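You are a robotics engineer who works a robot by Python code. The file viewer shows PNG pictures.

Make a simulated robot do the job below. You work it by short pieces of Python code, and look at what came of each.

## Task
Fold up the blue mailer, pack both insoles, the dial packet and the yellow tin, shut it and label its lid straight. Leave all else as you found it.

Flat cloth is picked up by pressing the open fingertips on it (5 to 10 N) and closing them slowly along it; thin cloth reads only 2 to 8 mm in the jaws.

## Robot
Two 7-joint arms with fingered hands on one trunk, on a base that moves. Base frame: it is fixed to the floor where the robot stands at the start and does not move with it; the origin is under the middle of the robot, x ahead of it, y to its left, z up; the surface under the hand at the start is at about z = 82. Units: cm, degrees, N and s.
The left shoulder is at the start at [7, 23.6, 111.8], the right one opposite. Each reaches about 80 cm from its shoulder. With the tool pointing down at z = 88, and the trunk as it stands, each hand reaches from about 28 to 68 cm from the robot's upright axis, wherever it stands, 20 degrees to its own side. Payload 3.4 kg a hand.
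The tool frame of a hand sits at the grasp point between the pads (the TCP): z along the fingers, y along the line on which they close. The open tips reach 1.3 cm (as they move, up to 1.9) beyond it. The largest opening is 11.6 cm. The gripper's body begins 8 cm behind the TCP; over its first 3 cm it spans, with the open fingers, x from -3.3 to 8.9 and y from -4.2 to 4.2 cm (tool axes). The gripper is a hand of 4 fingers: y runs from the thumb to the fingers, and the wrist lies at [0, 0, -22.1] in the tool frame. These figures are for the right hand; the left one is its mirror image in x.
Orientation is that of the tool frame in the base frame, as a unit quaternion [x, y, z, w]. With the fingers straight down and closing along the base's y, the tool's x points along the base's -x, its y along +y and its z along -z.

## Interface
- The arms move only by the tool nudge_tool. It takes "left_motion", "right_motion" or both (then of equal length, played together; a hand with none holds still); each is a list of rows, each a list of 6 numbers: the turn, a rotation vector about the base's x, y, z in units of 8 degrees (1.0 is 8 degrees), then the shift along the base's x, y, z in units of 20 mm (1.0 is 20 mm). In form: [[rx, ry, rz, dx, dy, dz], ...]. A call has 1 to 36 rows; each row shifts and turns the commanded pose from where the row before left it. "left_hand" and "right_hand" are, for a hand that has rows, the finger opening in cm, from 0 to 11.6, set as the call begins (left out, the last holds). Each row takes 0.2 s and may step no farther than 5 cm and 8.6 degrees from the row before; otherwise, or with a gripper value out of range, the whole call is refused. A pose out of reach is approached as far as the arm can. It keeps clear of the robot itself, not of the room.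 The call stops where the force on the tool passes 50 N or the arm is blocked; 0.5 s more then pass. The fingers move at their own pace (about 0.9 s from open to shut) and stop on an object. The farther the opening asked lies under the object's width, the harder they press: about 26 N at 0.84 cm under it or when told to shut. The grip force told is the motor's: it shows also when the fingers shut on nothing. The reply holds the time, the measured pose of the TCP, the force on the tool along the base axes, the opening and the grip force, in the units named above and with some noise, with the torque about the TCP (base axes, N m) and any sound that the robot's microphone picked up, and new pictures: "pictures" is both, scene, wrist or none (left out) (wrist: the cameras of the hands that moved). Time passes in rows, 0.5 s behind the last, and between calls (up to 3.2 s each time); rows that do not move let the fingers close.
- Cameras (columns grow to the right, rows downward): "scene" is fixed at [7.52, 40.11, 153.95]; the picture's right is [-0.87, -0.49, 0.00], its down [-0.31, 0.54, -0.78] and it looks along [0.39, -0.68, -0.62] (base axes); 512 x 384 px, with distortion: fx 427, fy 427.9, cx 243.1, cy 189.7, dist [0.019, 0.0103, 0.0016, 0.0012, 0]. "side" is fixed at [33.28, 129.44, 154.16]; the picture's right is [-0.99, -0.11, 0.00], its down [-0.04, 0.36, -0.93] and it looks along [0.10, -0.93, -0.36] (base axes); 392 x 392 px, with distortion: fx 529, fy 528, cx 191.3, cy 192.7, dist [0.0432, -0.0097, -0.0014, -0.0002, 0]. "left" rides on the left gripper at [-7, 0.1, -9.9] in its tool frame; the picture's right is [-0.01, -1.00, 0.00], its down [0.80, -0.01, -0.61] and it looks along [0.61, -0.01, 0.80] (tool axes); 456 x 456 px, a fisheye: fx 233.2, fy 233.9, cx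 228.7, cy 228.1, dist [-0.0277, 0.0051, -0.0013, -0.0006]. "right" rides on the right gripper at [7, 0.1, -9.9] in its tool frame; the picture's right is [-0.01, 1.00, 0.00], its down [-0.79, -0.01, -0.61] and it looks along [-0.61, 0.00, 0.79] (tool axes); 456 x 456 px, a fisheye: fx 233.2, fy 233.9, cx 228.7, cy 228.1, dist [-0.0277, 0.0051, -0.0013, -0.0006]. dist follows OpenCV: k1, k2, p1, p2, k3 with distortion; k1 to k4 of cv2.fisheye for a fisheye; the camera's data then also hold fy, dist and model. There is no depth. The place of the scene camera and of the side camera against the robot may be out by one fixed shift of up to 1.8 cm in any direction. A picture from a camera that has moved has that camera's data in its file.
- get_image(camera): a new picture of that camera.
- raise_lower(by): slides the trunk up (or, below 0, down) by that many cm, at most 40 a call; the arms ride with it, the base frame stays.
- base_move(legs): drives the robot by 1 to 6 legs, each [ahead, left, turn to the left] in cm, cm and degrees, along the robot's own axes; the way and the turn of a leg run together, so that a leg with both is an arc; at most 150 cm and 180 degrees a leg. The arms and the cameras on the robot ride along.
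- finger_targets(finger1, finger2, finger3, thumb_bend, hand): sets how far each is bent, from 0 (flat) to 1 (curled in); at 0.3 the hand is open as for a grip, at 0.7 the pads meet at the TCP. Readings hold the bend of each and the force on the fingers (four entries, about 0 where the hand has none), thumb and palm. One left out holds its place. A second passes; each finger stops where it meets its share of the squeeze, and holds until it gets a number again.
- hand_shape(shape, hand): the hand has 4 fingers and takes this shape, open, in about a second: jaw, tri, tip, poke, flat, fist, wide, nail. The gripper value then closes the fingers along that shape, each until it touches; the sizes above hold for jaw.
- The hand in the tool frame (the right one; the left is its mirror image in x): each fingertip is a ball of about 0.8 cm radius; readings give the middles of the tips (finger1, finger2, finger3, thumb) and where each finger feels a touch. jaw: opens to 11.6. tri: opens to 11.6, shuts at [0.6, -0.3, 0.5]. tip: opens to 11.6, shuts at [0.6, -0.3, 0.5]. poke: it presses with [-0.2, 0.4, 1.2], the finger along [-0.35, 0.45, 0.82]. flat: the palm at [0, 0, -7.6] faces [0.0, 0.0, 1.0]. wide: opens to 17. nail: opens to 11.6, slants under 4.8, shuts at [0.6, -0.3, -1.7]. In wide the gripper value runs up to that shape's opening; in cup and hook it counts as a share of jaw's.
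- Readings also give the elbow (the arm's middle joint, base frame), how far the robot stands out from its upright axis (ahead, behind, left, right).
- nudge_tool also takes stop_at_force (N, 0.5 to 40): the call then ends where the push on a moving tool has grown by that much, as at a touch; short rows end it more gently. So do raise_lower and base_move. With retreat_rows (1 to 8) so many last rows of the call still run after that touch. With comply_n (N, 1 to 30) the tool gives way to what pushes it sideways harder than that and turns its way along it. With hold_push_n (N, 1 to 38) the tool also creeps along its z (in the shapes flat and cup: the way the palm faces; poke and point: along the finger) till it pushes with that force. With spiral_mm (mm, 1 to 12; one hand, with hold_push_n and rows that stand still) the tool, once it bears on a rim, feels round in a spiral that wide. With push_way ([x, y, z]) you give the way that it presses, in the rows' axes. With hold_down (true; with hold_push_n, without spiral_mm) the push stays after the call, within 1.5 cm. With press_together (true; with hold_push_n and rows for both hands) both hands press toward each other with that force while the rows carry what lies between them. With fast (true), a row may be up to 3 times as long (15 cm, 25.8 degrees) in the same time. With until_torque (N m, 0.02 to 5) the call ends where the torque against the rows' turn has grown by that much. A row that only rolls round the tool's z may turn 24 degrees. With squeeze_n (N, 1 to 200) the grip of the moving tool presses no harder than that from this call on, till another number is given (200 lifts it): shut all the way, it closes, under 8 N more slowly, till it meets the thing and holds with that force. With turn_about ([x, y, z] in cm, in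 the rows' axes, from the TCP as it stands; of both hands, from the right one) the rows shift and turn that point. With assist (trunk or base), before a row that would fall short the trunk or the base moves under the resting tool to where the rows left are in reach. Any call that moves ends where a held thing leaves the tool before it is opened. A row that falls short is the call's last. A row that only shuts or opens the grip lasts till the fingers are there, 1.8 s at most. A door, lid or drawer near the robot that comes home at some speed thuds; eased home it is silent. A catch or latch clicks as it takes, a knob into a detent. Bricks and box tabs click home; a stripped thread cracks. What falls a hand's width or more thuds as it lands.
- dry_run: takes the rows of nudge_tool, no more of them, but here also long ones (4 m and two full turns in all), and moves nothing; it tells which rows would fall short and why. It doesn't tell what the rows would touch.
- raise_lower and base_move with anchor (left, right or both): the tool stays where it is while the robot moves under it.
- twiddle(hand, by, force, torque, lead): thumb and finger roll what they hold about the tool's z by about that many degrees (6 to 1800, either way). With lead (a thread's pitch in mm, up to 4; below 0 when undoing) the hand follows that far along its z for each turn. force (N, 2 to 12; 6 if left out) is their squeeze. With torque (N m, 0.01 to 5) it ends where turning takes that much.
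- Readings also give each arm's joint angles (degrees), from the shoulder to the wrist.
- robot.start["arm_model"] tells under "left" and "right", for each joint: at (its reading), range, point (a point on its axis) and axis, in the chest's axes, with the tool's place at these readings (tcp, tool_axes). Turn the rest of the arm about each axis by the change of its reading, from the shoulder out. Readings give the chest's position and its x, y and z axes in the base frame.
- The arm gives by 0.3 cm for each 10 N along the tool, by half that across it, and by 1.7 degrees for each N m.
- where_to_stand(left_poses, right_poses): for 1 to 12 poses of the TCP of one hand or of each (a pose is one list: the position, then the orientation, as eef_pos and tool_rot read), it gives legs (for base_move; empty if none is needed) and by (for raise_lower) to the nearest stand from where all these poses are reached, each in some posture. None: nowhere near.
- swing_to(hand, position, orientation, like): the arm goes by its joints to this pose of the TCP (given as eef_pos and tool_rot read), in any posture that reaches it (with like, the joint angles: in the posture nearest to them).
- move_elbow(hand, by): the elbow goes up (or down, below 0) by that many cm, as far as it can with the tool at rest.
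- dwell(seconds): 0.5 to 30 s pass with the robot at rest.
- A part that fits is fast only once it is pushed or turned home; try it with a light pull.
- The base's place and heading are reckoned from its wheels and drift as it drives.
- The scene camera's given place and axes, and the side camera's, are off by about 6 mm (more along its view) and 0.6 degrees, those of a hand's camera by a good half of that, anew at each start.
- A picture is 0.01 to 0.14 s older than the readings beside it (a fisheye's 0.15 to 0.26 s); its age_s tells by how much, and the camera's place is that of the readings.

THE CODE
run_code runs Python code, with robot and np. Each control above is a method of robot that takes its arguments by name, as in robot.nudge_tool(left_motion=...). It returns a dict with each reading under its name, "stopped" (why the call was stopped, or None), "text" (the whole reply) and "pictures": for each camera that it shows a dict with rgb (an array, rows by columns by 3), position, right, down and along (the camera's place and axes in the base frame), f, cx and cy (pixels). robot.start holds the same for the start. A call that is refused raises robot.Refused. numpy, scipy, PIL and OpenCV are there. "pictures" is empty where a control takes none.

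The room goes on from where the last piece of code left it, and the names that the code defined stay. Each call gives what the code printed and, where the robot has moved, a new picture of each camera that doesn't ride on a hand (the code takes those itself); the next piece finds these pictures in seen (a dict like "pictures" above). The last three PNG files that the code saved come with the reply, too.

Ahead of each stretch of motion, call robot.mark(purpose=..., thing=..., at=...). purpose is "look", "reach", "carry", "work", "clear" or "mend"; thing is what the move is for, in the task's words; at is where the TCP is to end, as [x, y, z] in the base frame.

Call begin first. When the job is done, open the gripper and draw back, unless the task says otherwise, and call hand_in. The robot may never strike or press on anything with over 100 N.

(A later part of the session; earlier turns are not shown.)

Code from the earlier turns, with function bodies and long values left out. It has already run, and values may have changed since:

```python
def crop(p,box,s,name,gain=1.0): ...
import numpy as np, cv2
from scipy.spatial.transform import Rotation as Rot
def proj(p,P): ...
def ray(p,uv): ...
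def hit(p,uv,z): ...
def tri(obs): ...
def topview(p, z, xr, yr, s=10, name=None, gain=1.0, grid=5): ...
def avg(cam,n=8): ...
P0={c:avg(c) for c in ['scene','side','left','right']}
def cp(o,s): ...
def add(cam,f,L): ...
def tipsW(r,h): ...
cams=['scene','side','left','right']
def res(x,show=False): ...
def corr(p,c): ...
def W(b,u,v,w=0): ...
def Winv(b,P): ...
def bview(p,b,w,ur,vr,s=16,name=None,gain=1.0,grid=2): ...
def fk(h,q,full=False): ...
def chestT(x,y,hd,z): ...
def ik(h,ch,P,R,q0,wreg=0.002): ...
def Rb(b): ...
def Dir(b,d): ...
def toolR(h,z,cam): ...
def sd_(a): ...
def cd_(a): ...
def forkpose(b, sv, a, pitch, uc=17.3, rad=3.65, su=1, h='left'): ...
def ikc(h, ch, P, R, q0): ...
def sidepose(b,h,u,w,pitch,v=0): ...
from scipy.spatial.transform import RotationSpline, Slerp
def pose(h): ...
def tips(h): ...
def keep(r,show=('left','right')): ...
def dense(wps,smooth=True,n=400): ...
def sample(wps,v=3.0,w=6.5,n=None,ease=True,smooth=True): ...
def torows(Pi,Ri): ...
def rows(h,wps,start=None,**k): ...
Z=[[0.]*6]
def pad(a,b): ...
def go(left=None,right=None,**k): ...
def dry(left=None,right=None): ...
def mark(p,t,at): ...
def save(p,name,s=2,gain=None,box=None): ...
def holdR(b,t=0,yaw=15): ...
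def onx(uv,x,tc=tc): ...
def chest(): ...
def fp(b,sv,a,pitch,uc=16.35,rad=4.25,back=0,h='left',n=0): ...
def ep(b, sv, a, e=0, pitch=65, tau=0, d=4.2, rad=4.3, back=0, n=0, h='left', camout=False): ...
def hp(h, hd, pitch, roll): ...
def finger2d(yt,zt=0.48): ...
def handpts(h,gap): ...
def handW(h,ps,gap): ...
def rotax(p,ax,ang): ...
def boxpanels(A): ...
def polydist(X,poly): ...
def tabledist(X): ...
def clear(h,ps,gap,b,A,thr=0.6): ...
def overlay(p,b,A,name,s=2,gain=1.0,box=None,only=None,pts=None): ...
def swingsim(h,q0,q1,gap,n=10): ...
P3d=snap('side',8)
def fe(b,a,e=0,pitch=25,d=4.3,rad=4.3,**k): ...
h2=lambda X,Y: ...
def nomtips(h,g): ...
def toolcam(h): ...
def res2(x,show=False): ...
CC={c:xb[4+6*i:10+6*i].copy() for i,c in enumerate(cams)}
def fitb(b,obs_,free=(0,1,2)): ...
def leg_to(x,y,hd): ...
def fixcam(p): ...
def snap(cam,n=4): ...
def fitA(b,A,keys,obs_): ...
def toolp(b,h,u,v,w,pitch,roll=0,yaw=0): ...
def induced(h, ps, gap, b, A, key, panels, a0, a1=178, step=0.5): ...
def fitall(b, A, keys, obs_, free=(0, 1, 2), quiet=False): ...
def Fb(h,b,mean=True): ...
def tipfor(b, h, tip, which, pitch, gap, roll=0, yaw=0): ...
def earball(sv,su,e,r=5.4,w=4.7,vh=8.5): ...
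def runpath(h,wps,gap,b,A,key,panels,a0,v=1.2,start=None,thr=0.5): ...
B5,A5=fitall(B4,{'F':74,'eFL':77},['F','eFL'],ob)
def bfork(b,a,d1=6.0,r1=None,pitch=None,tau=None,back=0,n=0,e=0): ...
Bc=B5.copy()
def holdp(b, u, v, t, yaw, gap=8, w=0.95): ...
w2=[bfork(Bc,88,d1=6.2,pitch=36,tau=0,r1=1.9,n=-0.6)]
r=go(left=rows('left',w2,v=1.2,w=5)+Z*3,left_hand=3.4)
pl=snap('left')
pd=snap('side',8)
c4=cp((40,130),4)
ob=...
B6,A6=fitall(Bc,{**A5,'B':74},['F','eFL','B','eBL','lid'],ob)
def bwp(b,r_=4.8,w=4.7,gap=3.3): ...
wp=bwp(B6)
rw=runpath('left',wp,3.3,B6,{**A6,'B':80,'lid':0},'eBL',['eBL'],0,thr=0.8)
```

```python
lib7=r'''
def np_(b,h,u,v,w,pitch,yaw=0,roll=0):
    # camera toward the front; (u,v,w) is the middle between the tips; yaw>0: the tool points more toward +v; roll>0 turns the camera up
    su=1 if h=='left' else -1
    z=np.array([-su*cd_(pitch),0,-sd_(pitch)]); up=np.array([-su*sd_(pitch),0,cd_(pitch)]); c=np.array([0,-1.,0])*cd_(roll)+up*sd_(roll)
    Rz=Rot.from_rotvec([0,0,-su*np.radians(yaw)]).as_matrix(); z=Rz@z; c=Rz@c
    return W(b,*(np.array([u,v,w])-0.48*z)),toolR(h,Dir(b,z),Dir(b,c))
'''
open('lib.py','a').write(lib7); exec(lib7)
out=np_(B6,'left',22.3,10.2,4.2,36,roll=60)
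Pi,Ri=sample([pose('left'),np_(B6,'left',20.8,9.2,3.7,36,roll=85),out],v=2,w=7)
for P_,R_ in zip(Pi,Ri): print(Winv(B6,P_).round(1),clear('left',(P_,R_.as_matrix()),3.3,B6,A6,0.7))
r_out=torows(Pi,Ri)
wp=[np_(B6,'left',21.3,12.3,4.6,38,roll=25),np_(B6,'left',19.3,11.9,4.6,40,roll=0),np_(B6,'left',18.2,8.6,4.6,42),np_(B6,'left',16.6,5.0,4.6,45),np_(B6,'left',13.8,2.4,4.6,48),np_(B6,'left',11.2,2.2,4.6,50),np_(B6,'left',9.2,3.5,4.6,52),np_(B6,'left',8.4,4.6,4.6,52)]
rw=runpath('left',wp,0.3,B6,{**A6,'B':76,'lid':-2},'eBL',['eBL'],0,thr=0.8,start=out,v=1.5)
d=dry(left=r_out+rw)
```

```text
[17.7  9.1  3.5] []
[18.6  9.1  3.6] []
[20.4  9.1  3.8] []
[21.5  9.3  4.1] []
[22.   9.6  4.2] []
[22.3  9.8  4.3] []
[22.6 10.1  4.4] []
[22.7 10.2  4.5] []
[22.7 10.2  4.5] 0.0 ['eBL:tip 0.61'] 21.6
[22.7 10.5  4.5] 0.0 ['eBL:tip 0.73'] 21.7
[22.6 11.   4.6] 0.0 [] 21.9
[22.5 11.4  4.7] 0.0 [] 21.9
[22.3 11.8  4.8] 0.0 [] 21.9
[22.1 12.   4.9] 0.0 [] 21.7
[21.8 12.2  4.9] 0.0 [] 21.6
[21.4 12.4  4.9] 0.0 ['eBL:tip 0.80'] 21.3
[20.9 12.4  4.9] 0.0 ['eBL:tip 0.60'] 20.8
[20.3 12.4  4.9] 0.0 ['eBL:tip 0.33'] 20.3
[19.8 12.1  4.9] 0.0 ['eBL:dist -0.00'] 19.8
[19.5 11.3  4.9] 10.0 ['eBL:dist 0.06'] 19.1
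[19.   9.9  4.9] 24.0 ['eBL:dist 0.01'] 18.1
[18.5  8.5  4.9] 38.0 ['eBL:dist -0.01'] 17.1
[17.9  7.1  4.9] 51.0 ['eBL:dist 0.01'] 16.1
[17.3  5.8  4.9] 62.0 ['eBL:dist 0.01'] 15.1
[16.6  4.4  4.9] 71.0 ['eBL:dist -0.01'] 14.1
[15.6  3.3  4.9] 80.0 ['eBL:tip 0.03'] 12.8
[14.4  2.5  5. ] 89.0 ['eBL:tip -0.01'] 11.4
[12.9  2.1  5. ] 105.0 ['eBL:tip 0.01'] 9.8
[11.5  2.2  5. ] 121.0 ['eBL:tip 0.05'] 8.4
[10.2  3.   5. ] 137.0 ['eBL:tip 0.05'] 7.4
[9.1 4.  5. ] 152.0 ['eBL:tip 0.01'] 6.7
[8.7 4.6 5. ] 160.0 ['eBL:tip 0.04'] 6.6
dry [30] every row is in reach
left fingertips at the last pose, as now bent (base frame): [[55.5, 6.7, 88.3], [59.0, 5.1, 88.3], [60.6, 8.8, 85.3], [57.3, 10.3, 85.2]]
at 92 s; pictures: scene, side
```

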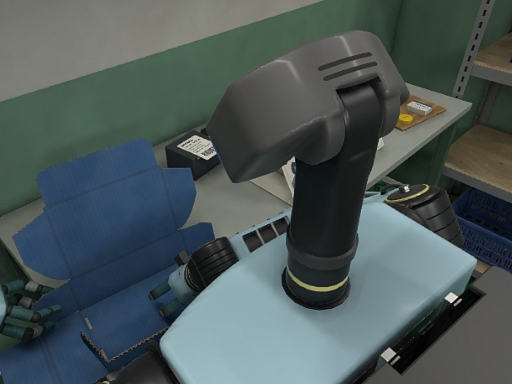

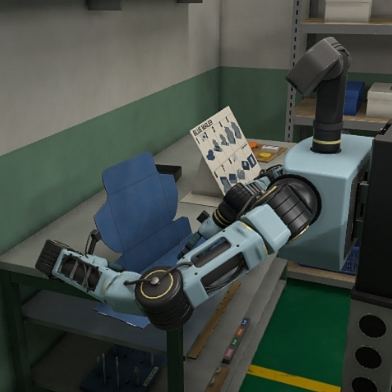

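```python
mark('work','blue mailer',wp[-1][0])
r=go(left=r_out)
rw=rows('left',wp,v=1.5,w=7.5)
r=go(left=rw+Z*4,left_hand=0.3); print(Fb('left',B6),Winv(B6,tips('left')).round(1),r['left_elbow'])
pl=snap('left'); overlay(pl,B6,{**A6,'B':70,'eBL':150},'a.png',2,1.2,only=['B','eBL','base','eFL','F'])
ps=snap('scene',8); overlay(ps,B6,{**A6,'B':70,'eBL':150},'b.png',4,1.5,box=(0,130,260,384))
```

```text
t 93.9 stopped: None
  | left joints allow a turn about the tool's z of: [140.0, -210.0]
  | stops so far: 1
  left P [69.04, 18.37, 86.67] F [-0.1, -0.1, 0.1] T [0.0, 0.0, 0.01] gap 3.37 grip 0.0 ff [0.1, 0.0, 0.0, 0.1, 0.1, 0.1] q [47.6, 51.3, -41.9, 65.7, 116.2, -90.1, -29.4]
  right P [47.61, -2.15, 84.68] F [-2.4, 1.1, 14.1] T [0.24, 0.15, 0.13] gap 7.87 grip 0.1 ff [8.8, 0.0, 0.0, 0.0, 5.4, 0.0] q [52.2, 23.0, -81.3, 128.5, -160.0, 102.8, 172.2]
    right_touch [[2.28, 5.37, 1.19], None, None, [2.33, -5.23, 1.31]]
t 99.0 stopped: None
  | left joints allow a turn about the tool's z of: [110.0, -220.0]
  | stops so far: 1
  left P [58.26, 8.17, 87.05] F [-0.6, 0.2, 0.6] T [0.0, 0.03, 0.02] gap 0.31 grip 0.0 ff [0.0, 0.4, 0.0, 0.0, 0.1, 0.1] q [42.4, 51.4, -43.6, 104.9, 95.0, -78.8, -53.4]
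    left_mean force [0.24, 0.43, 0.23]
    left_touch [None, [2.32, 1.09, 1.4], None, None]
  right P [47.62, -2.15, 84.7] F [-1.8, 1.0, 15.5] T [0.16, 0.16, -0.01] gap 7.96 grip 0.0 ff [7.8, 0.0, 0.0, 0.1, 7.0, 0.1] q [52.2, 22.9, -81.3, 128.3, -160.1, 102.8, 172.1]
    right_mean force [-1.69, 0.92, 14.29]
    right_touch [[2.29, 5.29, 1.18], None, None, [2.31, -5.36, 1.14]]
[0.49 0.04 0.23] [[7.7 2.7 5.1]
 [7.7 6.6 5.1]
 [9.2 6.6 4. ]
 [9.2 2.7 3.9]] [46.73, 45.19, 99.44]
at 99 s; pictures: scene, side, a.png, b.png
```

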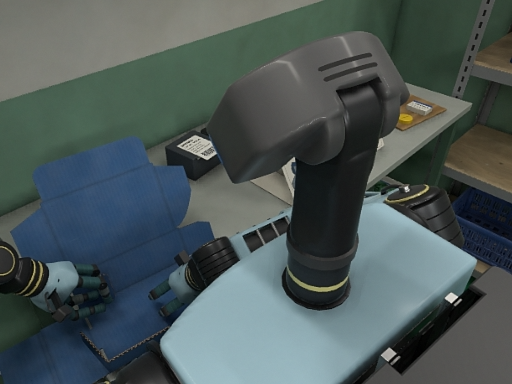

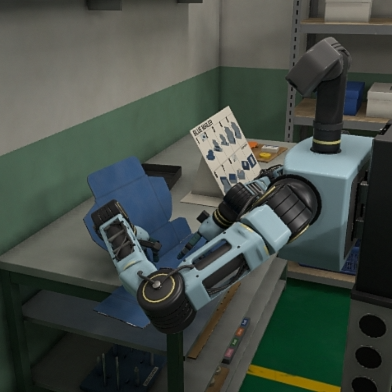

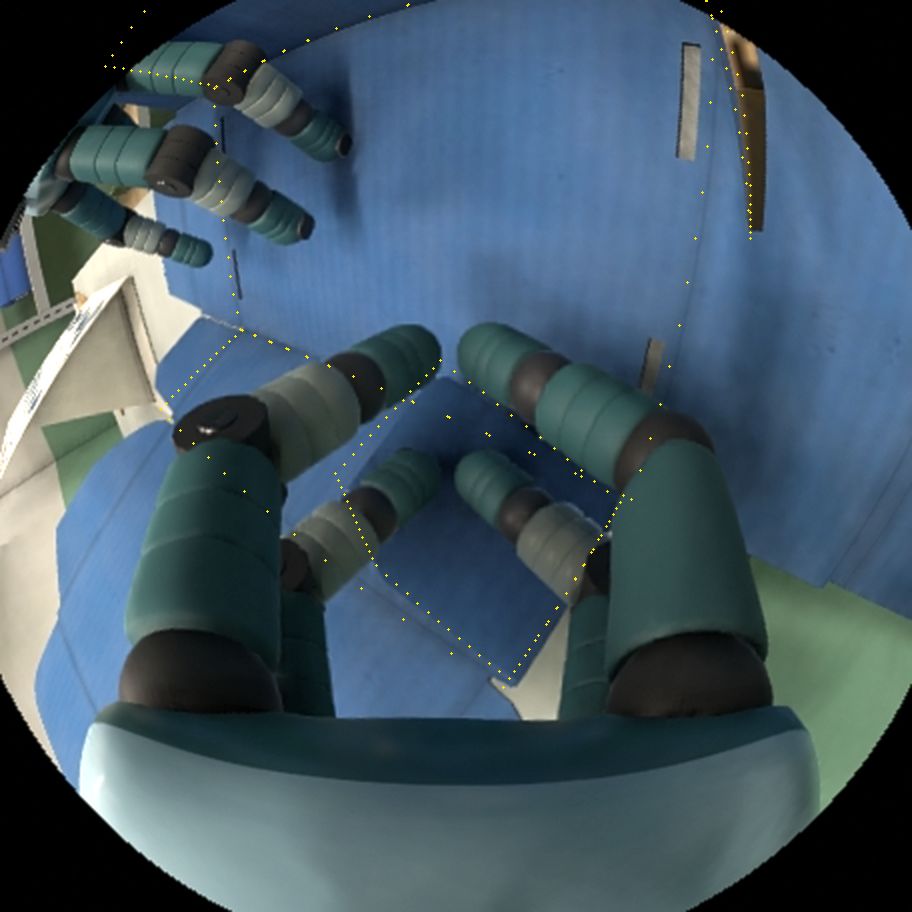

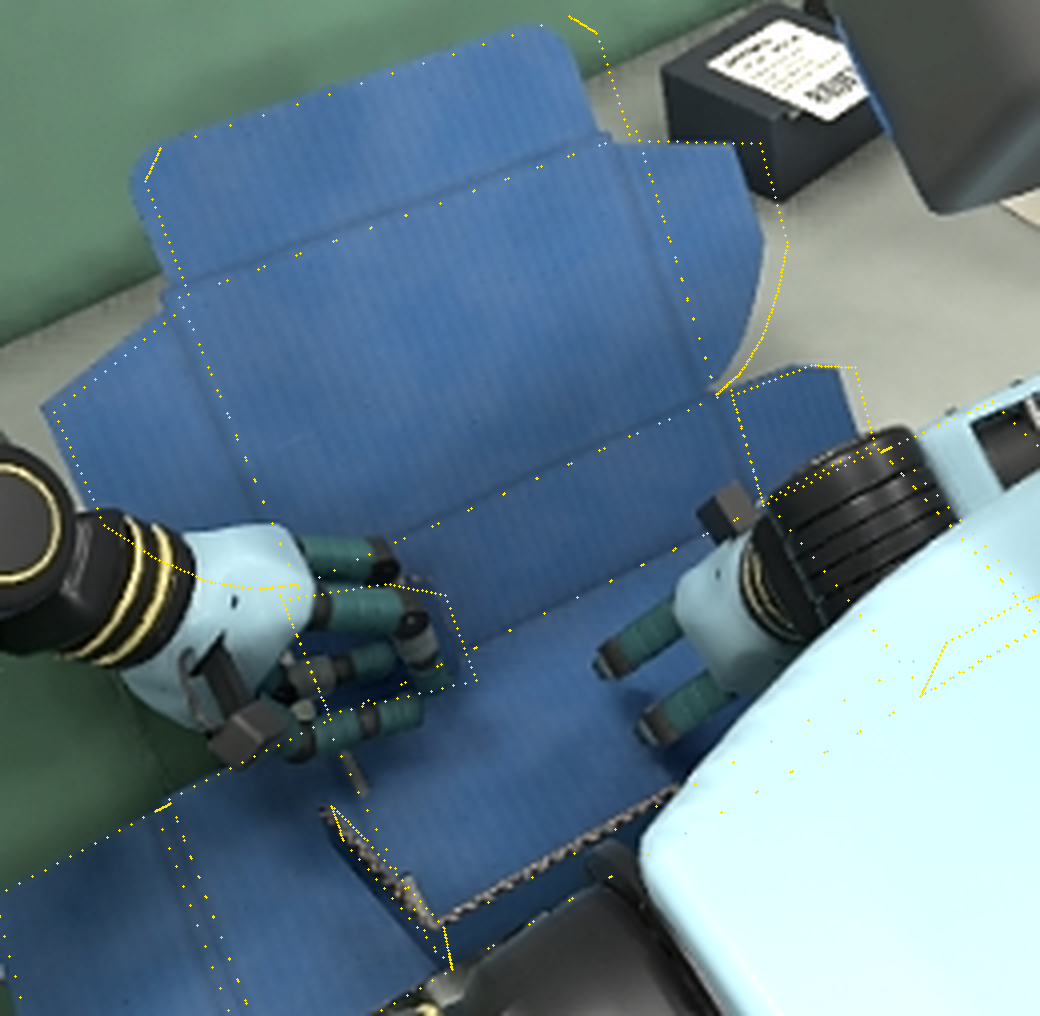

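```python
_,A7=fitall(B6,{**A6,'B':68,'eBL':153},['B','eBL','lid'],[(pl,'eBL',(19.87,8.4),h2(444,376)),(pl,'eBL',(19.87,13.45),h2(341,488)),(pl,'B',(12.35,15.2),h2(512,686)),(ps,'wL',(17.92,27.84),cp((0,130),4)(41,408)),(ps,'wR',(-17.92,27.84),cp((0,130),4)(733,146))],free=())
Ar={**A6,'eBL':82,'F':71,'B':73}
HL=np_(B6,'left',5.4,-0.2,1.5,90)
wl=[np_(B6,'left',8.2,2.0,5.2,62),np_(B6,'left',6.6,0.2,5.0,78),np_(B6,'left',5.6,-0.2,3.2,88),HL]
PiL,RiL=sample([pose('left')]+wl,v=1.3,w=5)
Pr,Rr_=pose('right')
FRs=np_(B6,'right',-19.3,-12.4,4.6,24,yaw=0)
wr=[(Pr+[0,0,5.0]+Dir(B6,[-1.5,0.5,0]),Rr_),(W(B6,-12,-5,11.5),Slerp([0,1],Rot.from_matrix([Rr_,FRs[1]]))(0.5).as_matrix()),np_(B6,'right',-19,-11.5,10,28,yaw=5),np_(B6,'right',-20,-13.2,6.5,24),FRs]
PiR,RiR=sample([pose('right')]+wr,v=2.6,w=7.5)
rl=torows(PiL,RiL); rr=Z*4+torows(PiR,RiR); print(len(rl),len(rr))
for i in range(len(rr)+1):
    a=min(i,len(PiL)-1); b_=max(0,i-4); pL=(PiL[a],RiL[a].as_matrix()); pR=(PiR[b_],RiR[b_].as_matrix())
    X,r1,_=handW('left',pL,0.3); Y,r2,_=handW('right',pR,8)
    print(i,Winv(B6,pL[0]).round(1),clear('left',pL,0.3,B6,{**Ar,'eBL':150},0.6),'|',Winv(B6,pR[0]).round(1),clear('right',pR,8 if i<14 else 0.3,B6,Ar,0.8),(np.linalg.norm(X[:,None]-Y[None],axis=2)-r1[:,None]-r2[None]).min().round(1))
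d=dry(left=rl,right=rr)
```

```text
fit [ 50.39   2.13 -24.65  82.13] {'B': 68.5, 'eBL': 156.5, 'lid': -18.0}
 res [-3.7, 0.1, -1.3, -0.1, -2.6, -1.1, 2.9, -1.4, -0.0, -0.1]
10 19
0 [8.8 4.6 4.9] ['eBL:tip -0.71'] | [-5.  -0.7  2.6] ['base:tip 0.15', 'table:tip 0.33'] 6.7
1 [8.8 4.  5.1] ['eBL:tip -0.16'] | [-5.  -0.7  2.6] ['base:tip 0.15', 'table:tip 0.33'] 6.5
2 [8.7 2.8 5.5] [] | [-5.  -0.7  2.6] ['base:tip 0.15', 'table:tip 0.33'] 5.8
3 [8.3 1.8 5.6] [] | [-5.  -0.7  2.6] ['base:tip 0.15', 'table:tip 0.33'] 4.9
4 [7.9 1.2 5.6] [] | [-5.  -0.7  2.6] ['base:tip 0.15', 'table:tip 0.33'] 3.9
5 [7.3 0.6 5.6] [] | [-5.4 -0.6  3.8] [] 2.6
6 [6.7 0.2 5.5] [] | [-6.  -0.4  6.2] [] 2.2
7 [ 6.2 -0.1  4.9] [] | [-6.8 -0.2  8.1] [] 2.9
8 [ 5.7 -0.2  3.8] [] | [-7.7 -0.8  9.2] [] 3.5
9 [ 5.4 -0.2  2.6] [] | [-8.8 -1.8 10.2] [] 4.7
10 [ 5.4 -0.2  2. ] [] | [-10.1  -3.1  11. ] [] 5.9
11 [ 5.4 -0.2  2. ] [] | [-11.3  -4.4  11.4] [] 7.5
12 [ 5.4 -0.2  2. ] [] | [-12.7  -5.6  11.5] [] 9.4
13 [ 5.4 -0.2  2. ] [] | [-14.6  -7.1  11.4] [] 11.8
14 [ 5.4 -0.2  2. ] [] | [-16.5  -8.7  11.1] [] 14.4
15 [ 5.4 -0.2  2. ] [] | [-18.3 -10.2  10.7] [] 16.7
16 [ 5.4 -0.2  2. ] [] | [-19.5 -11.6  10.2] [] 18.6
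17 [ 5.4 -0.2  2. ] [] | [-20.2 -12.9   8.2] [] 19.9
18 [ 5.4 -0.2  2. ] [] | [-20.2 -13.    5.8] ['eFR:tip 0.51'] 20.0
19 [ 5.4 -0.2  2. ] [] | [-19.7 -12.4   4.8] ['eFR:tip -0.32'] 19.2
dry [19, 19] right hand would fall short: row 10, 11, 12, 13, 14, 15, 16, 17 (row 10: joint 4 at its end (1 is at the shoulder); short by 0.9 cm and 3.0 degrees; another posture of the arm reaches the last pose; with assist the robot looks for a place from which the rows are in reach)
left fingertips at the last pose, as now bent (base frame): [[50.3, 7.0, 83.6], [53.8, 5.4, 83.6], [54.6, 7.1, 83.7], [51.1, 8.7, 83.7]]
right fingertips at the last pose, as now bent (base frame): [[30.3, -7.7, 90.5], [33.8, -9.3, 90.5], [32.1, -12.9, 81.8], [28.7, -11.3, 81.8]]
at 99 s; pictures: scene, side
```

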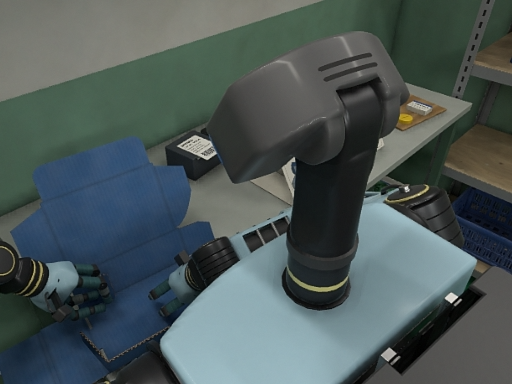

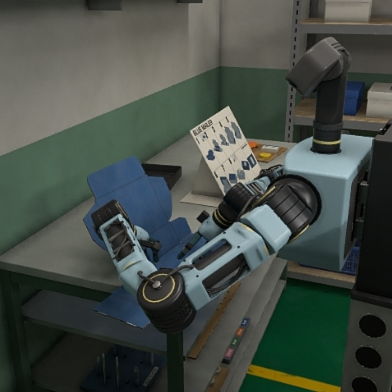

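```python
Ar={**A6,'eBL':84,'F':71,'B':72,'lid':-8}
BRs=np_(B6,'right',-19.6,12.2,4.6,40)
wr=[(Pr+[0,0,4.5]+Dir(B6,[-1.5,0.5,0]),Rr_),(W(B6,-11,1,9.5),Slerp([0,1],Rot.from_matrix([Rr_,BRs[1]]))(0.5).as_matrix()),np_(B6,'right',-19,3.5,7.5,46,yaw=8),np_(B6,'right',-22.8,8.5,5.5,40),np_(B6,'right',-22,12.6,4.8,40),BRs]
PiR,RiR=sample([pose('right')]+wr,v=2.8,w=7.5)
rr=Z*4+torows(PiR,RiR); print(len(rl),len(rr))
for i in range(4,len(rr)+1):
    a=min(i,len(PiL)-1); b_=max(0,i-4); pL=(PiL[a],RiL[a].as_matrix()); pR=(PiR[b_],RiR[b_].as_matrix())
    X,r1,_=handW('left',pL,0.3); Y,r2,_=handW('right',pR,8)
    print(i,Winv(B6,pR[0]).round(1),clear('right',pR,8 if i<6 else 0.3,B6,Ar,0.8),(np.linalg.norm(X[:,None]-Y[None],axis=2)-r1[:,None]-r2[None]).min().round(1))
wBR=[np_(B6,'right',-18.2,8.6,4.6,42),np_(B6,'right',-16.6,5.0,4.6,45),np_(B6,'right',-13.8,2.4,4.6,48),np_(B6,'right',-11.2,2.2,4.6,50),np_(B6,'right',-9.2,3.5,4.6,52),np_(B6,'right',-8.2,5.0,4.6,52)]
wFR=[np_(B6,'right',-11.5,1.5,4.8,48),np_(B6,'right',-17,-1.5,5,36),np_(B6,'right',-22.3,-6.5,5,25),np_(B6,'right',-22,-12,4.6,22),np_(B6,'right',-19.3,-12.4,4.6,24),np_(B6,'right',-18.2,-8.6,4.6,30),np_(B6,'right',-16.6,-5,4.6,38),np_(B6,'right',-13.8,-2.4,4.6,44),np_(B6,'right',-11.2,-2.2,4.6,48),np_(B6,'right',-9.2,-3.5,4.6,50),np_(B6,'right',-8.2,-5.2,4.6,50)]
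coarse=lambda h,w,s:rows(h,w,start=s,v=6,w=20,ease=False)
d=robot.dry_run(left_motion=(rl+Z*36)[:len(rr)],right_motion=rr); print(d['text'])
rall=coarse('right',wr,None)+coarse('right',wBR,BRs)+coarse('right',wFR,wBR[-1]); print(len(rall)); d=robot.dry_run(right_motion=rall,left_motion=(coarse('left',wl,None)+Z*36)[:len(rall)]); print(d['text'])
```

```text
10 19
4 [-5.  -0.7  2.6] ['base:tip 0.15', 'table:tip 0.33'] 3.9
5 [-5.3 -0.6  3.9] [] 2.5
6 [-6.2 -0.3  6.6] [] 2.5
7 [-7.2 -0.   7.8] [] 3.2
8 [-8.3  0.3  8.6] [] 3.9
9 [-9.5  0.6  9.2] [] 5.3
10 [-10.8   0.9   9.5] [] 6.6
11 [-12.8   1.5   9.4] [] 8.8
12 [-15.3   2.1   8.9] [] 11.4
13 [-17.9   2.9   8.3] [] 14.1
14 [-20.2   4.    7.6] [] 16.7
15 [-22.    5.9   6.7] [] 18.7
16 [-23.1   8.3   5.9] [] 20.2
17 [-22.8  11.    5.4] [] 20.6
18 [-21.3  12.6   5. ] ['eBR:tip 0.26'] 19.8
19 [-20.   12.2   4.9] ['eBR:tip -0.36'] 18.4
every row is in reach
left fingertips at the last pose, as now bent (base frame): [[50.3, 7.0, 83.6], [53.8, 5.4, 83.6], [54.6, 7.1, 83.7], [51.1, 8.7, 83.7]]
right fingertips at the last pose, as now bent (base frame): [[53.0, -17.2, 89.8], [56.5, -18.8, 89.8], [53.9, -24.4, 82.5], [50.4, -22.8, 82.5]]
19
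every row is in reach
left fingertips at the last pose, as now bent (base frame): [[50.3, 7.0, 83.7], [53.8, 5.4, 83.7], [54.6, 7.1, 83.7], [51.1, 8.7, 83.7]]
right fingertips at the last pose, as now bent (base frame): [[42.2, 1.0, 89.2], [45.6, -0.6, 89.2], [42.5, -7.3, 83.0], [39.1, -5.7, 83.0]]
at 99 s; pictures: scene, side
```

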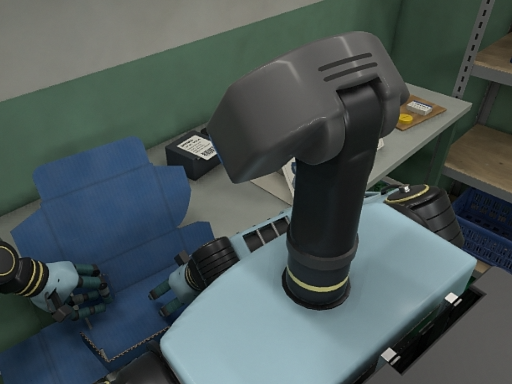

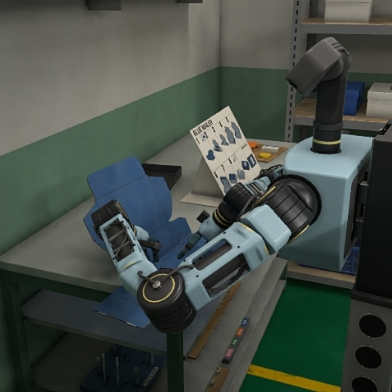

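```python
Q0={c:corr(P0[c],CC[c]) for c in cams}
TLs,e=tri([(Q0['scene'],(255.5,94.6)),(Q0['side'],(170+118/6-.5,90+243/6-.5))]); BLs=hit(Q0['right'],(270/2,308/2),82.1); BKs=hit(Q0['scene'],(244.6,178),82.1)
print(TLs,e,BLs,BKs)
TRs,e=tri([(Q0['scene'],(240+579/5-.5,40+50/5-.5)),(P3d,(221.5,105.5))]); print(TRs,e)
dirs=np.array([-np.sin(np.radians(15.6)),-np.cos(np.radians(15.6)),0])*44
o_=np.array([0.5,0.4,0])
STAND=[np.array([BLs,TLs,TLs+dirs,BLs+dirs])+o_,np.array([BLs,TLs,BKs])+o_]
def standclear(h,ps,gap):
    X,r,N=handW(h,ps,gap); d=np.min([polydist(X,pl_) for pl_ in STAND],0)-r; return round(float(d.min()),1),N[d.argmin()]
BRs=np_(B6,'right',-19.6,12.6,4.6,47,yaw=12)
wr=[(Pr+[0,0,4.5]+Dir(B6,[-1.5,0.5,0]),Rr_),(W(B6,-11,1,9.5),Slerp([0,1],Rot.from_matrix([Rr_,BRs[1]]))(0.5).as_matrix()),np_(B6,'right',-19,3.5,7.5,50,yaw=14),np_(B6,'right',-23.0,8.5,5.5,47,yaw=14),np_(B6,'right',-22.4,13.0,4.8,47,yaw=14),np_(B6,'right',-20.6,13.2,4.6,47,yaw=12)]
wBR=[np_(B6,'right',-19.2,11.6,4.6,47,yaw=10),np_(B6,'right',-18.2,8.6,4.6,47,yaw=6),np_(B6,'right',-16.6,5.0,4.6,47,yaw=2),np_(B6,'right',-13.8,2.4,4.6,48),np_(B6,'right',-11.2,2.2,4.6,50),np_(B6,'right',-9.2,3.5,4.6,52),np_(B6,'right',-8.2,5.0,4.6,52)]
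PiR,RiR=sample([pose('right')]+wr,v=2.8,w=7.5)
for P_,R_ in zip(PiR,RiR): p_=(P_,R_.as_matrix()); print(Winv(B6,P_).round(1),clear('right',p_,0.3,B6,Ar,0.8),standclear('right',p_,0.3))
rr=torows(PiR,RiR)
rw=runpath('right',wBR,0.3,B6,Ar,'eBR',['eBR'],0,thr=0.8,start=wr[-1],v=1.5)
```

```text
[ 52.61006713 -44.0344514  108.5219185 ] [0.08935748934172305, 0.08859515960140392] [ 38.34811476 -40.06094593  82.1       ] [ 55.95370075 -44.75034999  82.1       ]
[ 43.75924311 -91.35829272 106.6330346 ] [0.801426870514467, 0.8013810323263624]
[-5.  -0.7  2.6] ['base:tip 0.15', 'table:tip 0.33'] (33.9, 'prox')
[-5.3 -0.6  3.9] [] (33.7, 'prox')
[-6.2 -0.3  6.5] [] (33.0, 'prox')
[-7.2 -0.   7.8] [] (31.7, 'prox')
[-8.3  0.3  8.7] [] (30.2, 'prox')
[-9.6  0.6  9.3] [] (28.6, 'prox')
[-11.    1.    9.5] [] (27.0, 'prox')
[-13.1   1.5   9.3] [] (24.0, 'body')
[-15.5   2.1   8.8] [] (20.6, 'body')
[-18.    2.9   8.2] [] (16.6, 'wrist')
[-20.3   4.    7.5] [] (13.3, 'wrist')
[-22.1   5.9   6.7] [] (10.6, 'wrist')
[-23.3   8.2   5.9] [] (7.8, 'wrist')
[-23.2  10.8   5.4] [] (5.3, 'wrist')
[-22.3  13.2   5.1] [] (3.5, 'wrist')
[-20.9  13.1   5. ] [] (3.9, 'wrist')
[-20.9  13.1   5. ] 0.0 [] 25.8
[-20.4  12.6   5. ] 0.0 ['eBR:dist 0.26'] 25.2
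[-19.5  11.5   5. ] 11.0 ['eBR:dist 0.05'] 24.2
[-19.   10.2   5. ] 27.0 ['eBR:dist 0.07'] 23.7
[-18.6   8.8   5. ] 40.0 ['eBR:dist 0.06'] 23.3
[-18.1   7.5   5. ] 52.0 ['eBR:dist 0.06'] 22.8
[-17.6   6.2   5. ] 61.0 ['eBR:dist 0.00'] 22.4
[-16.9   4.9   5. ] 70.0 ['eBR:dist 0.06'] 21.7
[-16.    3.9   5. ] 78.0 ['eBR:tip 0.08'] 20.7
[-14.9   2.9   5. ] 83.0 ['eBR:dist 0.05'] 19.7
[-13.7   2.2   5. ] 97.0 ['eBR:tip 0.03'] 18.4
[-12.3   2.1   5. ] 112.0 ['eBR:tip 0.07'] 16.9
[-10.9   2.4   5. ] 126.0 ['eBR:tip 0.06'] 15.5
[-9.7  3.3  5. ] 140.0 ['eBR:tip 0.04'] 14.2
[-8.8  4.4  5. ] 154.0 ['eBR:tip 0.02'] 13.2
[-8.5  5.   5. ] 161.0 ['eBR:tip 0.01'] 12.9
at 99 s; pictures: none, as the robot has not moved
```

```python
mark('reach','blue mailer',wr[-1][0])
r=go(left=rl[:5])
r=go(left=rl[5:],right=rr,right_hand=0.3,left_hand=4.0)
r=go(left=Z*7,hold_push_n=15,hold_down=True)
print(Winv(B6,tips('left')).round(1))
pl=snap('left'); overlay(pl,B6,Ar,'a.png',2,1.2,only=['B','eBL','base','eFL','F'])
pr=snap('right'); overlay(pr,B6,Ar,'b.png',2,2.0,only=['B','eBR','base','wR','oR'])
pd=snap('side',8); overlay(pd,B6,Ar,'c.png',4,1.4,box=(40,130,280,345),only=['B','eBL','lid','wL','wR','flap','iL'])
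```

```text
t 100.6 stopped: None
  | left joints allow a turn about the tool's z of: [140.0, -210.0]
  | stops so far: 1
  left P [53.89, 8.46, 87.83] F [-0.3, 0.2, 0.0] T [0.01, 0.0, -0.01] gap 0.27 grip 0.0 ff [0.1, 0.0, 0.4, 0.0, 0.1, 0.0] q [53.0, 47.6, -53.8, 117.3, 80.3, -92.3, -32.4]
    left_touch [None, None, [2.32, -1.28, 0.96], None]
  right P [47.64, -2.15, 84.67] F [-1.6, 2.2, 13.2] T [0.09, 0.15, -0.06] gap 7.9 grip 0.1 ff [7.0, 0.1, 0.1, 0.0, 7.0, 0.1] q [52.2, 22.7, -81.5, 128.1, -160.2, 103.0, 172.3]
    right_touch [[2.35, 5.37, 1.22], None, None, [2.26, -5.34, 1.23]]
t 105.1 stopped: None
  | left joints allow a turn about the tool's z of: [150.0, -200.0]
  | right joints allow a turn about the tool's z of: [40.0, -300.0]
  | stops so far: 1
  left P [52.53, 7.08, 84.18] F [-0.1, 1.8, -0.2] T [-0.03, -0.02, 0.03] gap 3.92 grip 0.0 ff [0.0, 0.0, 0.1, 0.1, 0.0, 0.0] q [58.5, 35.7, -66.3, 114.7, 68.0, -103.6, -22.1]
  right P [53.47, -22.38, 86.53] F [0.5, -0.4, -0.7] T [0.02, 0.01, 0.0] gap 0.3 grip 0.0 ff [0.0, 0.1, 0.0, 0.0, 0.1, 0.1] q [36.9, 48.6, -34.2, 96.5, -90.1, 72.9, 131.5]
t 107.2 stopped: None
  | left joints allow a turn about the tool's z of: [150.0, -200.0]
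  | stops so far: 1
  left P [52.56, 7.22, 83.67] F [-0.6, 1.9, 13.9] T [-0.05, 0.15, -0.02] gap 4.07 grip 0.1 ff [6.1, 3.0, 1.1, 0.0, 4.1, 0.0] q [58.0, 35.6, -66.7, 113.9, 67.3, -103.0, -22.6]
    left_mean force [0.14, 0.63, 11.78]
    left_touch [[-1.89, 3.0, 1.28], [1.81, 3.08, 1.26], [1.81, -3.07, 1.43], [-2.04, -3.05, 1.42]]
  right P [53.44, -22.35, 86.5] F [-0.1, 0.3, -0.5] T [0.01, -0.01, 0.03] gap 0.3 grip 0.1 ff [0.0, 0.1, 0.0, 0.1, 0.0, 0.0] q [36.9, 48.4, -34.4, 96.2, -90.2, 72.9, 131.4]
    right_mean force [-0.1, -0.1, -0.01]
[[ 2.8 -2.   1.1]
 [ 2.7  1.8  1.1]
 [ 8.4  1.7  1.1]
 [ 8.3 -1.9  1.1]]
at 107 s; pictures: scene, side, a.png, b.png, c.png
```

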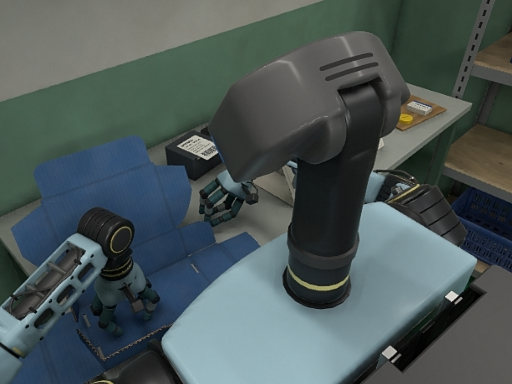

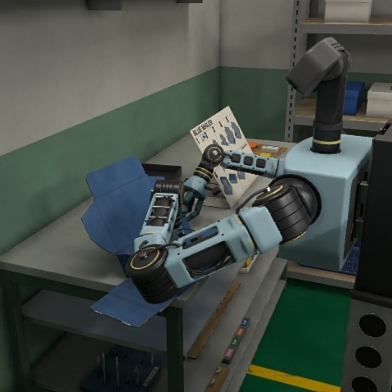

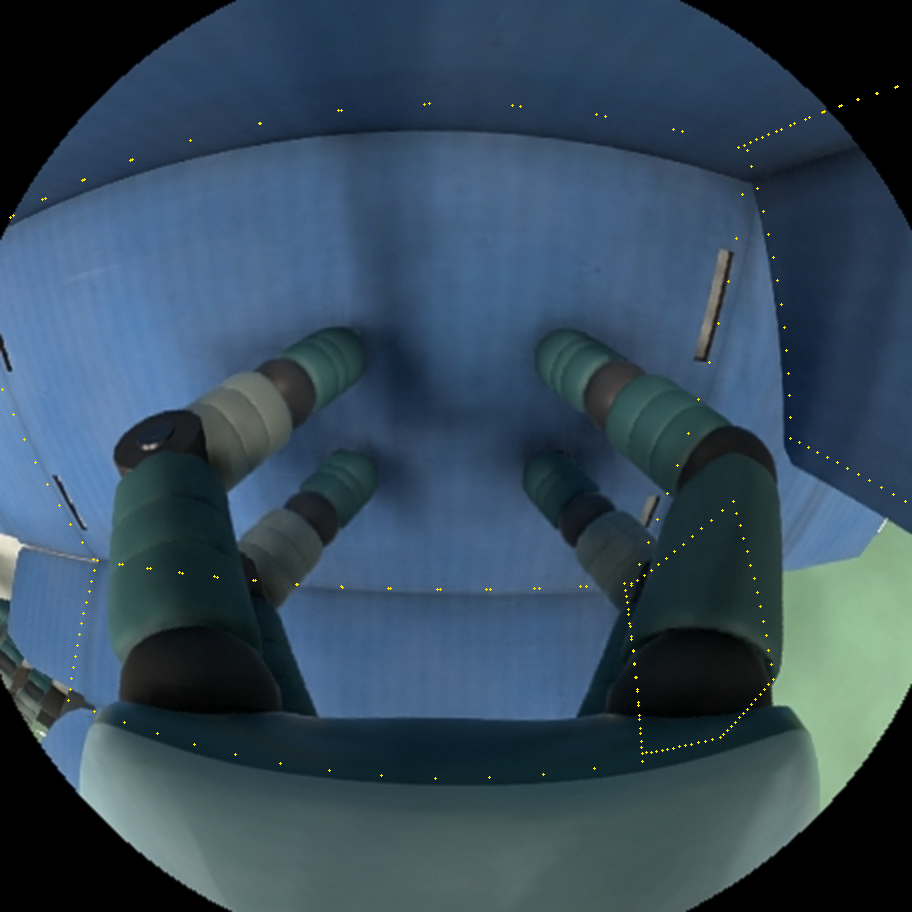

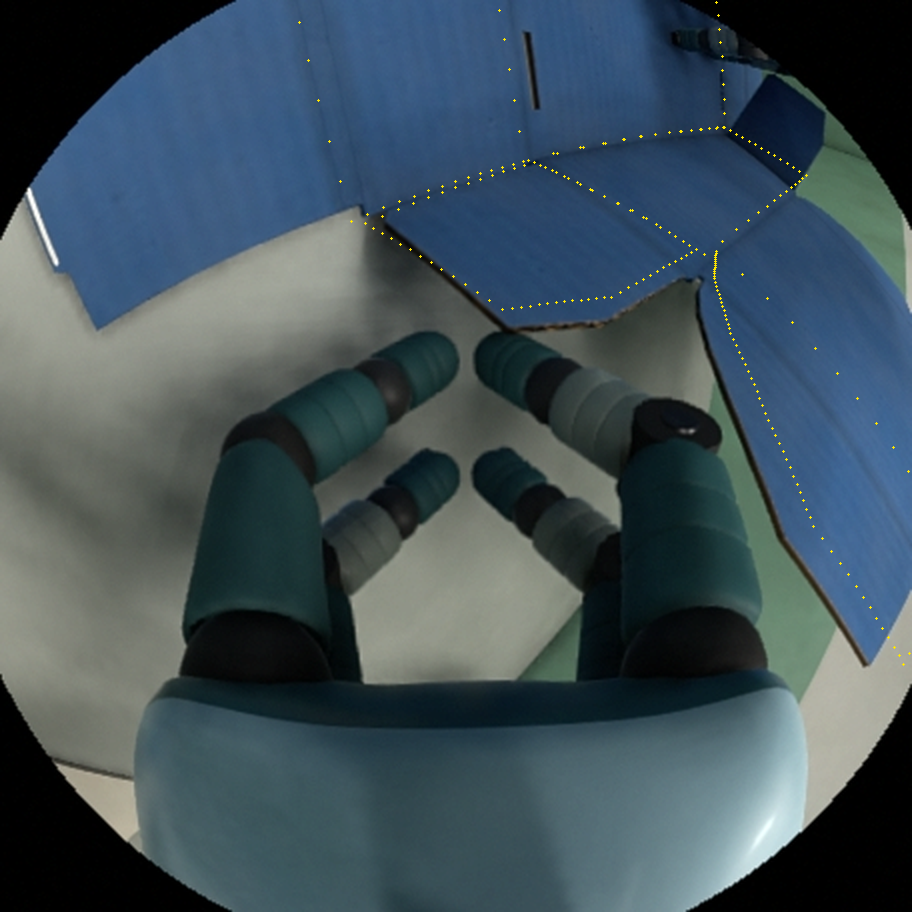

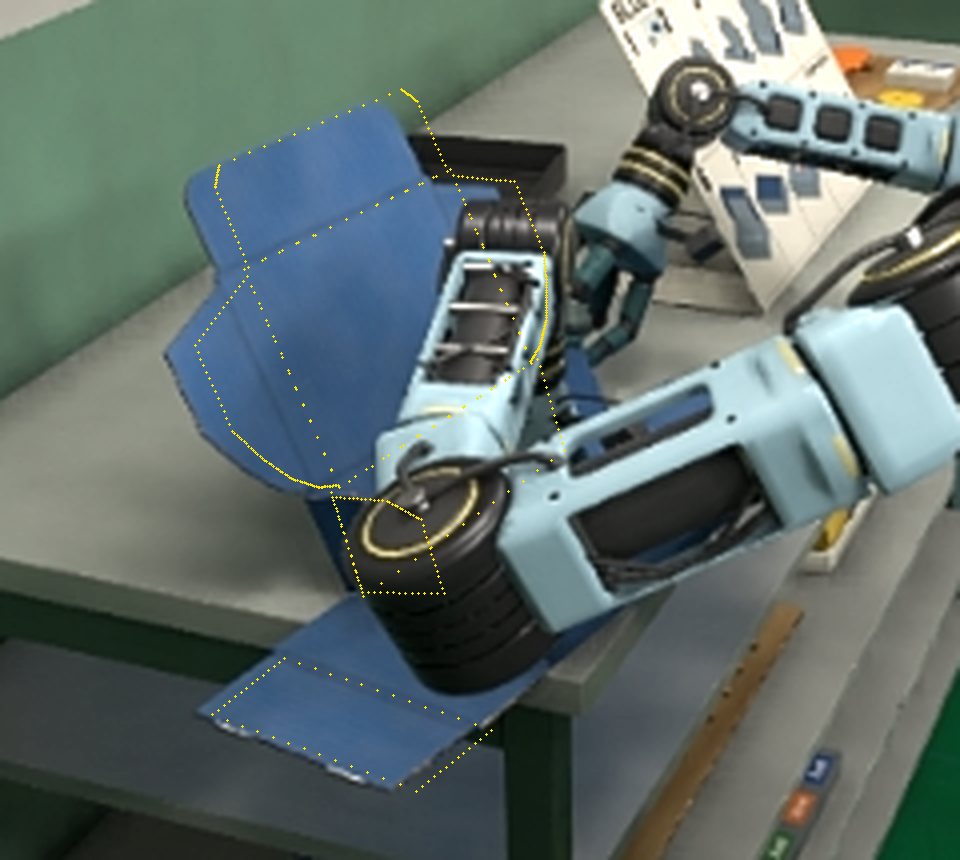

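```python
ob=[(pl,'base',(12.07,-5.83),h2(726,251)),(pl,'base',(12.07,-2.58),h2(702,361)),(pl,'base',(12.07,2.58),h2(654,497)),(pl,'base',(-12.07,2.58),h2(55,477)),(pl,'base',(-12.07,5.83),h2(84,528)),(pl,'base',(-12.07,-2.58),h2(10,370)),(pl,'eFL',(19.87,-8.4),h2(793,463)),
(pr,'base',(-12.07,2.58),h2(527,32)),(pr,'base',(-12.07,5.83),h2(537,109)),(pr,'base',(-27.82,7.37),h2(98,329)),(pr,'base',(-20.1,8.0),h2(363,213)),(pr,'eBR',(-19.87,13.45),h2(511,329)),(pr,'eBR',(-17.34,14.73),h2(605,322)),(pr,'B',(-12.35,15.2),h2(693,281)),(pr,'wR',(-17.92,22.05),h2(782,538)),(pr,'wR',(-17.92,27.84),h2(867,664)),
(pr,'eBL',(19.87,8.4),h2(772,74)),(pr,'eBL',(19.87,13.45),h2(824,114)),(pd,'wL',(17.92,27.84),c4(165,355)),(pd,'base',(27.82,7.37),c4(196,713)),(pd,'base',(27.82,-7.37),c4(397,790))]
B7,A7=fitall(B6,{**Ar,'B':67},['eFL','B','eBL','eBR','lid'],ob)
print(Winv(B7,tips('right')).round(1))
```

```text
fit [ 50.97   2.48 -25.87  82.13] {'eFL': 76.9, 'B': 63.4, 'eBL': 71.3, 'eBR': -0.4, 'lid': -1.4}
 res [5.5, 0.6, 4.4, -0.3, 5.2, -0.0, 1.2, 0.8, 1.8, 2.4, 0.7, 1.5, -0.3, -1.7, -1.9, -0.2, -1.6, -0.2, -0.8, 0.9, -0.2, 1.0, -2.3, -0.4, -0.2, -0.3, -1.5, -2.1, -0.3, -0.3, 0.1, 1.6, 0.4, 0.3, 1.1, -0.2, 0.6, -1.5, 0.0, 0.1, -0.5, 0.5]
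[[-19.9  11.4   4.7]
 [-20.6  15.1   4.7]
 [-22.   14.8   3.5]
 [-21.2  11.1   3.4]]
at 107 s; pictures: none, as the robot has not moved
```

```python
A7['F']=70
wBR=[np_(B7,'right',-19.3,13.3,4.3,44,yaw=10),np_(B7,'right',-18.2,11.6,4.4,44,yaw=8),np_(B7,'right',-17.7,8.8,4.6,45,yaw=5),np_(B7,'right',-16.3,5.4,4.7,47,yaw=2),np_(B7,'right',-13.8,2.9,4.9,48),np_(B7,'right',-11.2,2.8,4.9,50),np_(B7,'right',-9.2,4.2,4.9,52),np_(B7,'right',-8.1,6.2,4.8,52)]
rw=runpath('right',wBR,0.3,B7,{**A7,'B':65},'eBR',['eBR'],0,thr=0.7,v=1.5)
print([standclear('right',p_,0.3) for p_ in wBR[:3]])
wX=[np_(B7,'right',-9.6,3.8,4.9,52),np_(B7,'right',-12.5,2.6,4.9,48),np_(B7,'right',-16.3,2.6,5.0,42),np_(B7,'right',-20.5,-2,5,32),np_(B7,'right',-22.6,-8,4.8,24),np_(B7,'right',-22,-12.6,4.6,22),np_(B7,'right',-19.8,-13.2,4.5,24)]
Pi,Ri=sample([wBR[-1]]+wX,v=2.5,w=7.5)
for P_,R_ in zip(Pi,Ri): print(Winv(B7,P_).round(1),clear('right',(P_,R_.as_matrix()),0.3,B7,{**A7,'eBR':80},0.7))
wFR=[np_(B7,'right',-18.4,-11.4,4.5,26),np_(B7,'right',-17.9,-8.6,4.6,30),np_(B7,'right',-16.4,-5.2,4.6,38),np_(B7,'right',-13.8,-2.7,4.7,44),np_(B7,'right',-11.2,-2.5,4.7,48),np_(B7,'right',-9.2,-3.9,4.7,50),np_(B7,'right',-8.1,-5.8,4.7,50)]
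rw2=runpath('right',wFR,0.3,B7,{**A7,'F':69,'eBR':80},'eFR',['eFR'],0,thr=0.7,v=1.5,start=wX[-1])
```

```text
[-21.3  13.1   4.4] 0.0 ['eBR:dist 0.19'] 20.3
[-20.6  13.3   4.5] 0.0 ['eBR:dist 0.25'] 19.9
[-19.3  13.    4.7] 4.0 ['eBR:dist 0.02'] 18.6
[-18.6  11.8   4.7] 21.0 ['eBR:dist 0.02'] 17.5
[-18.3  10.4   4.8] 37.0 ['eBR:dist 0.03', 'wR:prox 0.56'] 16.6
[-18.1   9.    4.9] 48.0 ['eBR:dist -0.01'] 15.9
[-17.7   7.6   5. ] 58.0 ['eBR:dist 0.00'] 15.2
[-17.2   6.3   5. ] 67.0 ['eBR:dist 0.09'] 14.4
[-16.4   5.1   5.1] 74.0 ['eBR:dist 0.05'] 13.5
[-15.5   4.    5.2] 81.0 ['eBR:tip 0.04'] 12.5
[-14.4   3.1   5.2] 88.0 ['eBR:tip -0.00'] 11.5
[-13.1   2.7   5.3] 103.0 ['eBR:tip 0.06'] 10.1
[-11.7   2.8   5.3] 117.0 ['eBR:tip 0.02'] 8.7
[-10.4   3.3   5.3] 131.0 ['eBR:tip 0.02'] 7.4
[-9.4  4.3  5.3] 145.0 ['eBR:tip 0.03'] 6.5
[-8.7  5.6  5.2] 159.0 ['eBR:tip 0.02'] 6.1
[-8.4  6.2  5.2] 168.0 ['eBR:tip 0.03'] 6.0
[(3.9, 'wrist'), (5.4, 'wrist'), (7.3, 'wrist')]
[-8.4  6.2  5.2] ['eBR:prox -1.12']
[-9.   5.1  5.2] ['eBR:dist -0.86']
[-10.6   3.3   5.3] ['eBR:dist -0.94']
[-13.    2.6   5.3] ['eBR:tip -0.79']
[-15.4   2.7   5.3] ['eBR:tip 0.20']
[-17.7   1.9   5.3] []
[-19.5   0.2   5.3] []
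[-20.9  -1.9   5.3] []
[-21.8  -4.2   5.2] []
[-22.6  -6.5   5.1] []
[-23.2  -8.9   5. ] []
[-23.1 -11.4   4.9] []
[-21.5 -13.    4.7] ['eFR:tip 0.58']
[-20.2 -13.2   4.7] ['eFR:tip 0.44']
[-20.2 -13.2   4.7] 0.0 ['eFR:tip 0.34'] 19.3
[-19.7 -12.7   4.7] 2.0 ['eFR:tip 0.02'] 18.7
[-18.9 -11.5   4.7] 15.0 ['eFR:dist 0.03'] 17.4
[-18.6 -10.2   4.8] 29.0 ['eFR:dist 0.07'] 16.6
[-18.4  -8.8   4.8] 40.0 ['eFR:dist 0.02'] 16.0
[-17.8  -7.5   4.9] 52.0 ['eFR:tip 0.09'] 15.2
[-17.2  -6.2   4.9] 62.0 ['eFR:tip 0.03'] 14.4
[-16.6  -4.9   4.9] 71.0 ['eFR:tip 0.05'] 13.6
[-15.7  -3.8   5. ] 79.0 ['eFR:tip 0.03'] 12.7
[-14.6  -2.9   5. ] 87.0 ['eFR:tip 0.04'] 11.6
[-13.2  -2.4   5. ] 101.0 ['eFR:tip -0.00'] 10.3
[-11.8  -2.4   5.1] 116.0 ['eFR:tip 0.06'] 8.9
[-10.6  -3.1   5.1] 130.0 ['eFR:tip -0.01'] 7.6
[-9.4 -4.   5.1] 145.0 ['eFR:tip 0.04'] 6.4
[-8.7 -5.1  5.1] 159.0 ['eFR:tip 0.03'] 5.6
[-8.4 -5.8  5.1] 167.0 ['eFR:tip 0.01'] 5.5
at 107 s; pictures: none, as the robot has not moved
```

```python
mark('work','blue mailer',wBR[-1][0])
r=go(right=rw+Z*3); print(Fb('right',B7))
pa=snap('right'); overlay(pa,B7,{**A7,'B':62,'eBR':160},'a.png',2,2.0,only=['B','eBR','base'])
r=keep(robot.dwell(seconds=4),show=('right',)); print(Fb('right',B7))
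mark('reach','blue mailer',wX[-1][0])
r=go(right=rows('right',wX,v=2.3,w=7.5))
pr=snap('right'); overlay(pr,B7,{**A7,'eBR':85},'b.png',2,2.0,only=['B','eBR','base','eFR','F'])
pl=snap('left'); overlay(pl,B7,{**A7,'eBR':85},'c.png',2,1.2,only=['B','eBR','base','eFL','F'])
```

```text
t 112.5 stopped: None
  | right joints allow a turn about the tool's z of: [30.0, -310.0]
  | stops so far: 1
  left P [52.56, 7.2, 83.68] F [0.7, -0.5, 13.6] T [-0.05, -0.15, 0.0] gap 4.15 grip 0.1 ff [0.0, 6.6, 3.9, 0.0, 3.1, 0.0] q [57.9, 35.7, -66.6, 114.1, 67.2, -102.8, -22.8]
    left_mean force [0.98, 0.24, 14.53]
    left_touch [None, [1.71, 3.19, 1.34], [1.65, -3.05, 1.42], [-1.96, -3.09, 1.33]]
  right P [53.21, -7.71, 87.21] F [-0.1, 0.2, 1.0] T [-0.02, 0.0, -0.01] gap 0.26 grip 0.1 ff [0.0, 0.1, 0.8, 0.1, 0.0, 0.1] q [44.5, 35.3, -46.6, 105.3, -101.6, 77.8, 145.6]
    right_mean force [-0.78, 0.04, 0.45]
    right_touch [None, None, [-2.21, -1.02, 1.35], None]
[-0.3  -0.72  0.45]
t 116.5 stopped: None
  | stops so far: 1
  right P [53.22, -7.75, 87.2] F [-0.9, -0.6, 0.1] T [0.0, 0.05, -0.03] gap 0.24 grip 0.1 ff [0.1, 0.1, 0.6, 0.1, 0.0, 0.0] q [44.5, 35.3, -46.6, 105.2, -101.6, 77.8, 145.6]
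    right_mean force [-0.54, 0.11, 0.65]
    right_touch [None, None, [-2.33, -0.99, 1.46], None]
[-0.14 -0.53  0.65]
t 120.2 stopped: None
  | right joints allow a turn about the tool's z of: [80.0, -280.0]
  | stops so far: 1
  left P [52.44, 6.99, 83.74] F [1.9, -1.8, 16.4] T [0.07, 0.17, -0.15] gap 3.8 grip 0.0 ff [6.4, 2.0, 0.0, 0.0, 7.6, 0.1] q [58.0, 35.5, -66.6, 113.6, 67.5, -102.9, -23.4]
    left_touch [[-1.77, 3.05, 1.48], [1.93, 3.03, 1.38], None, [-1.87, -2.9, 1.41]]
  right P [30.42, -10.14, 87.04] F [0.6, -0.2, -0.4] T [-0.01, -0.03, -0.02] gap 0.2 grip 0.0 ff [0.0, 0.0, 0.1, 0.0, 0.1, 0.0] q [-51.8, 57.1, 21.4, 138.4, -63.8, 56.6, 98.6]
at 120 s; pictures: scene, side, a.png, b.png, c.png
```

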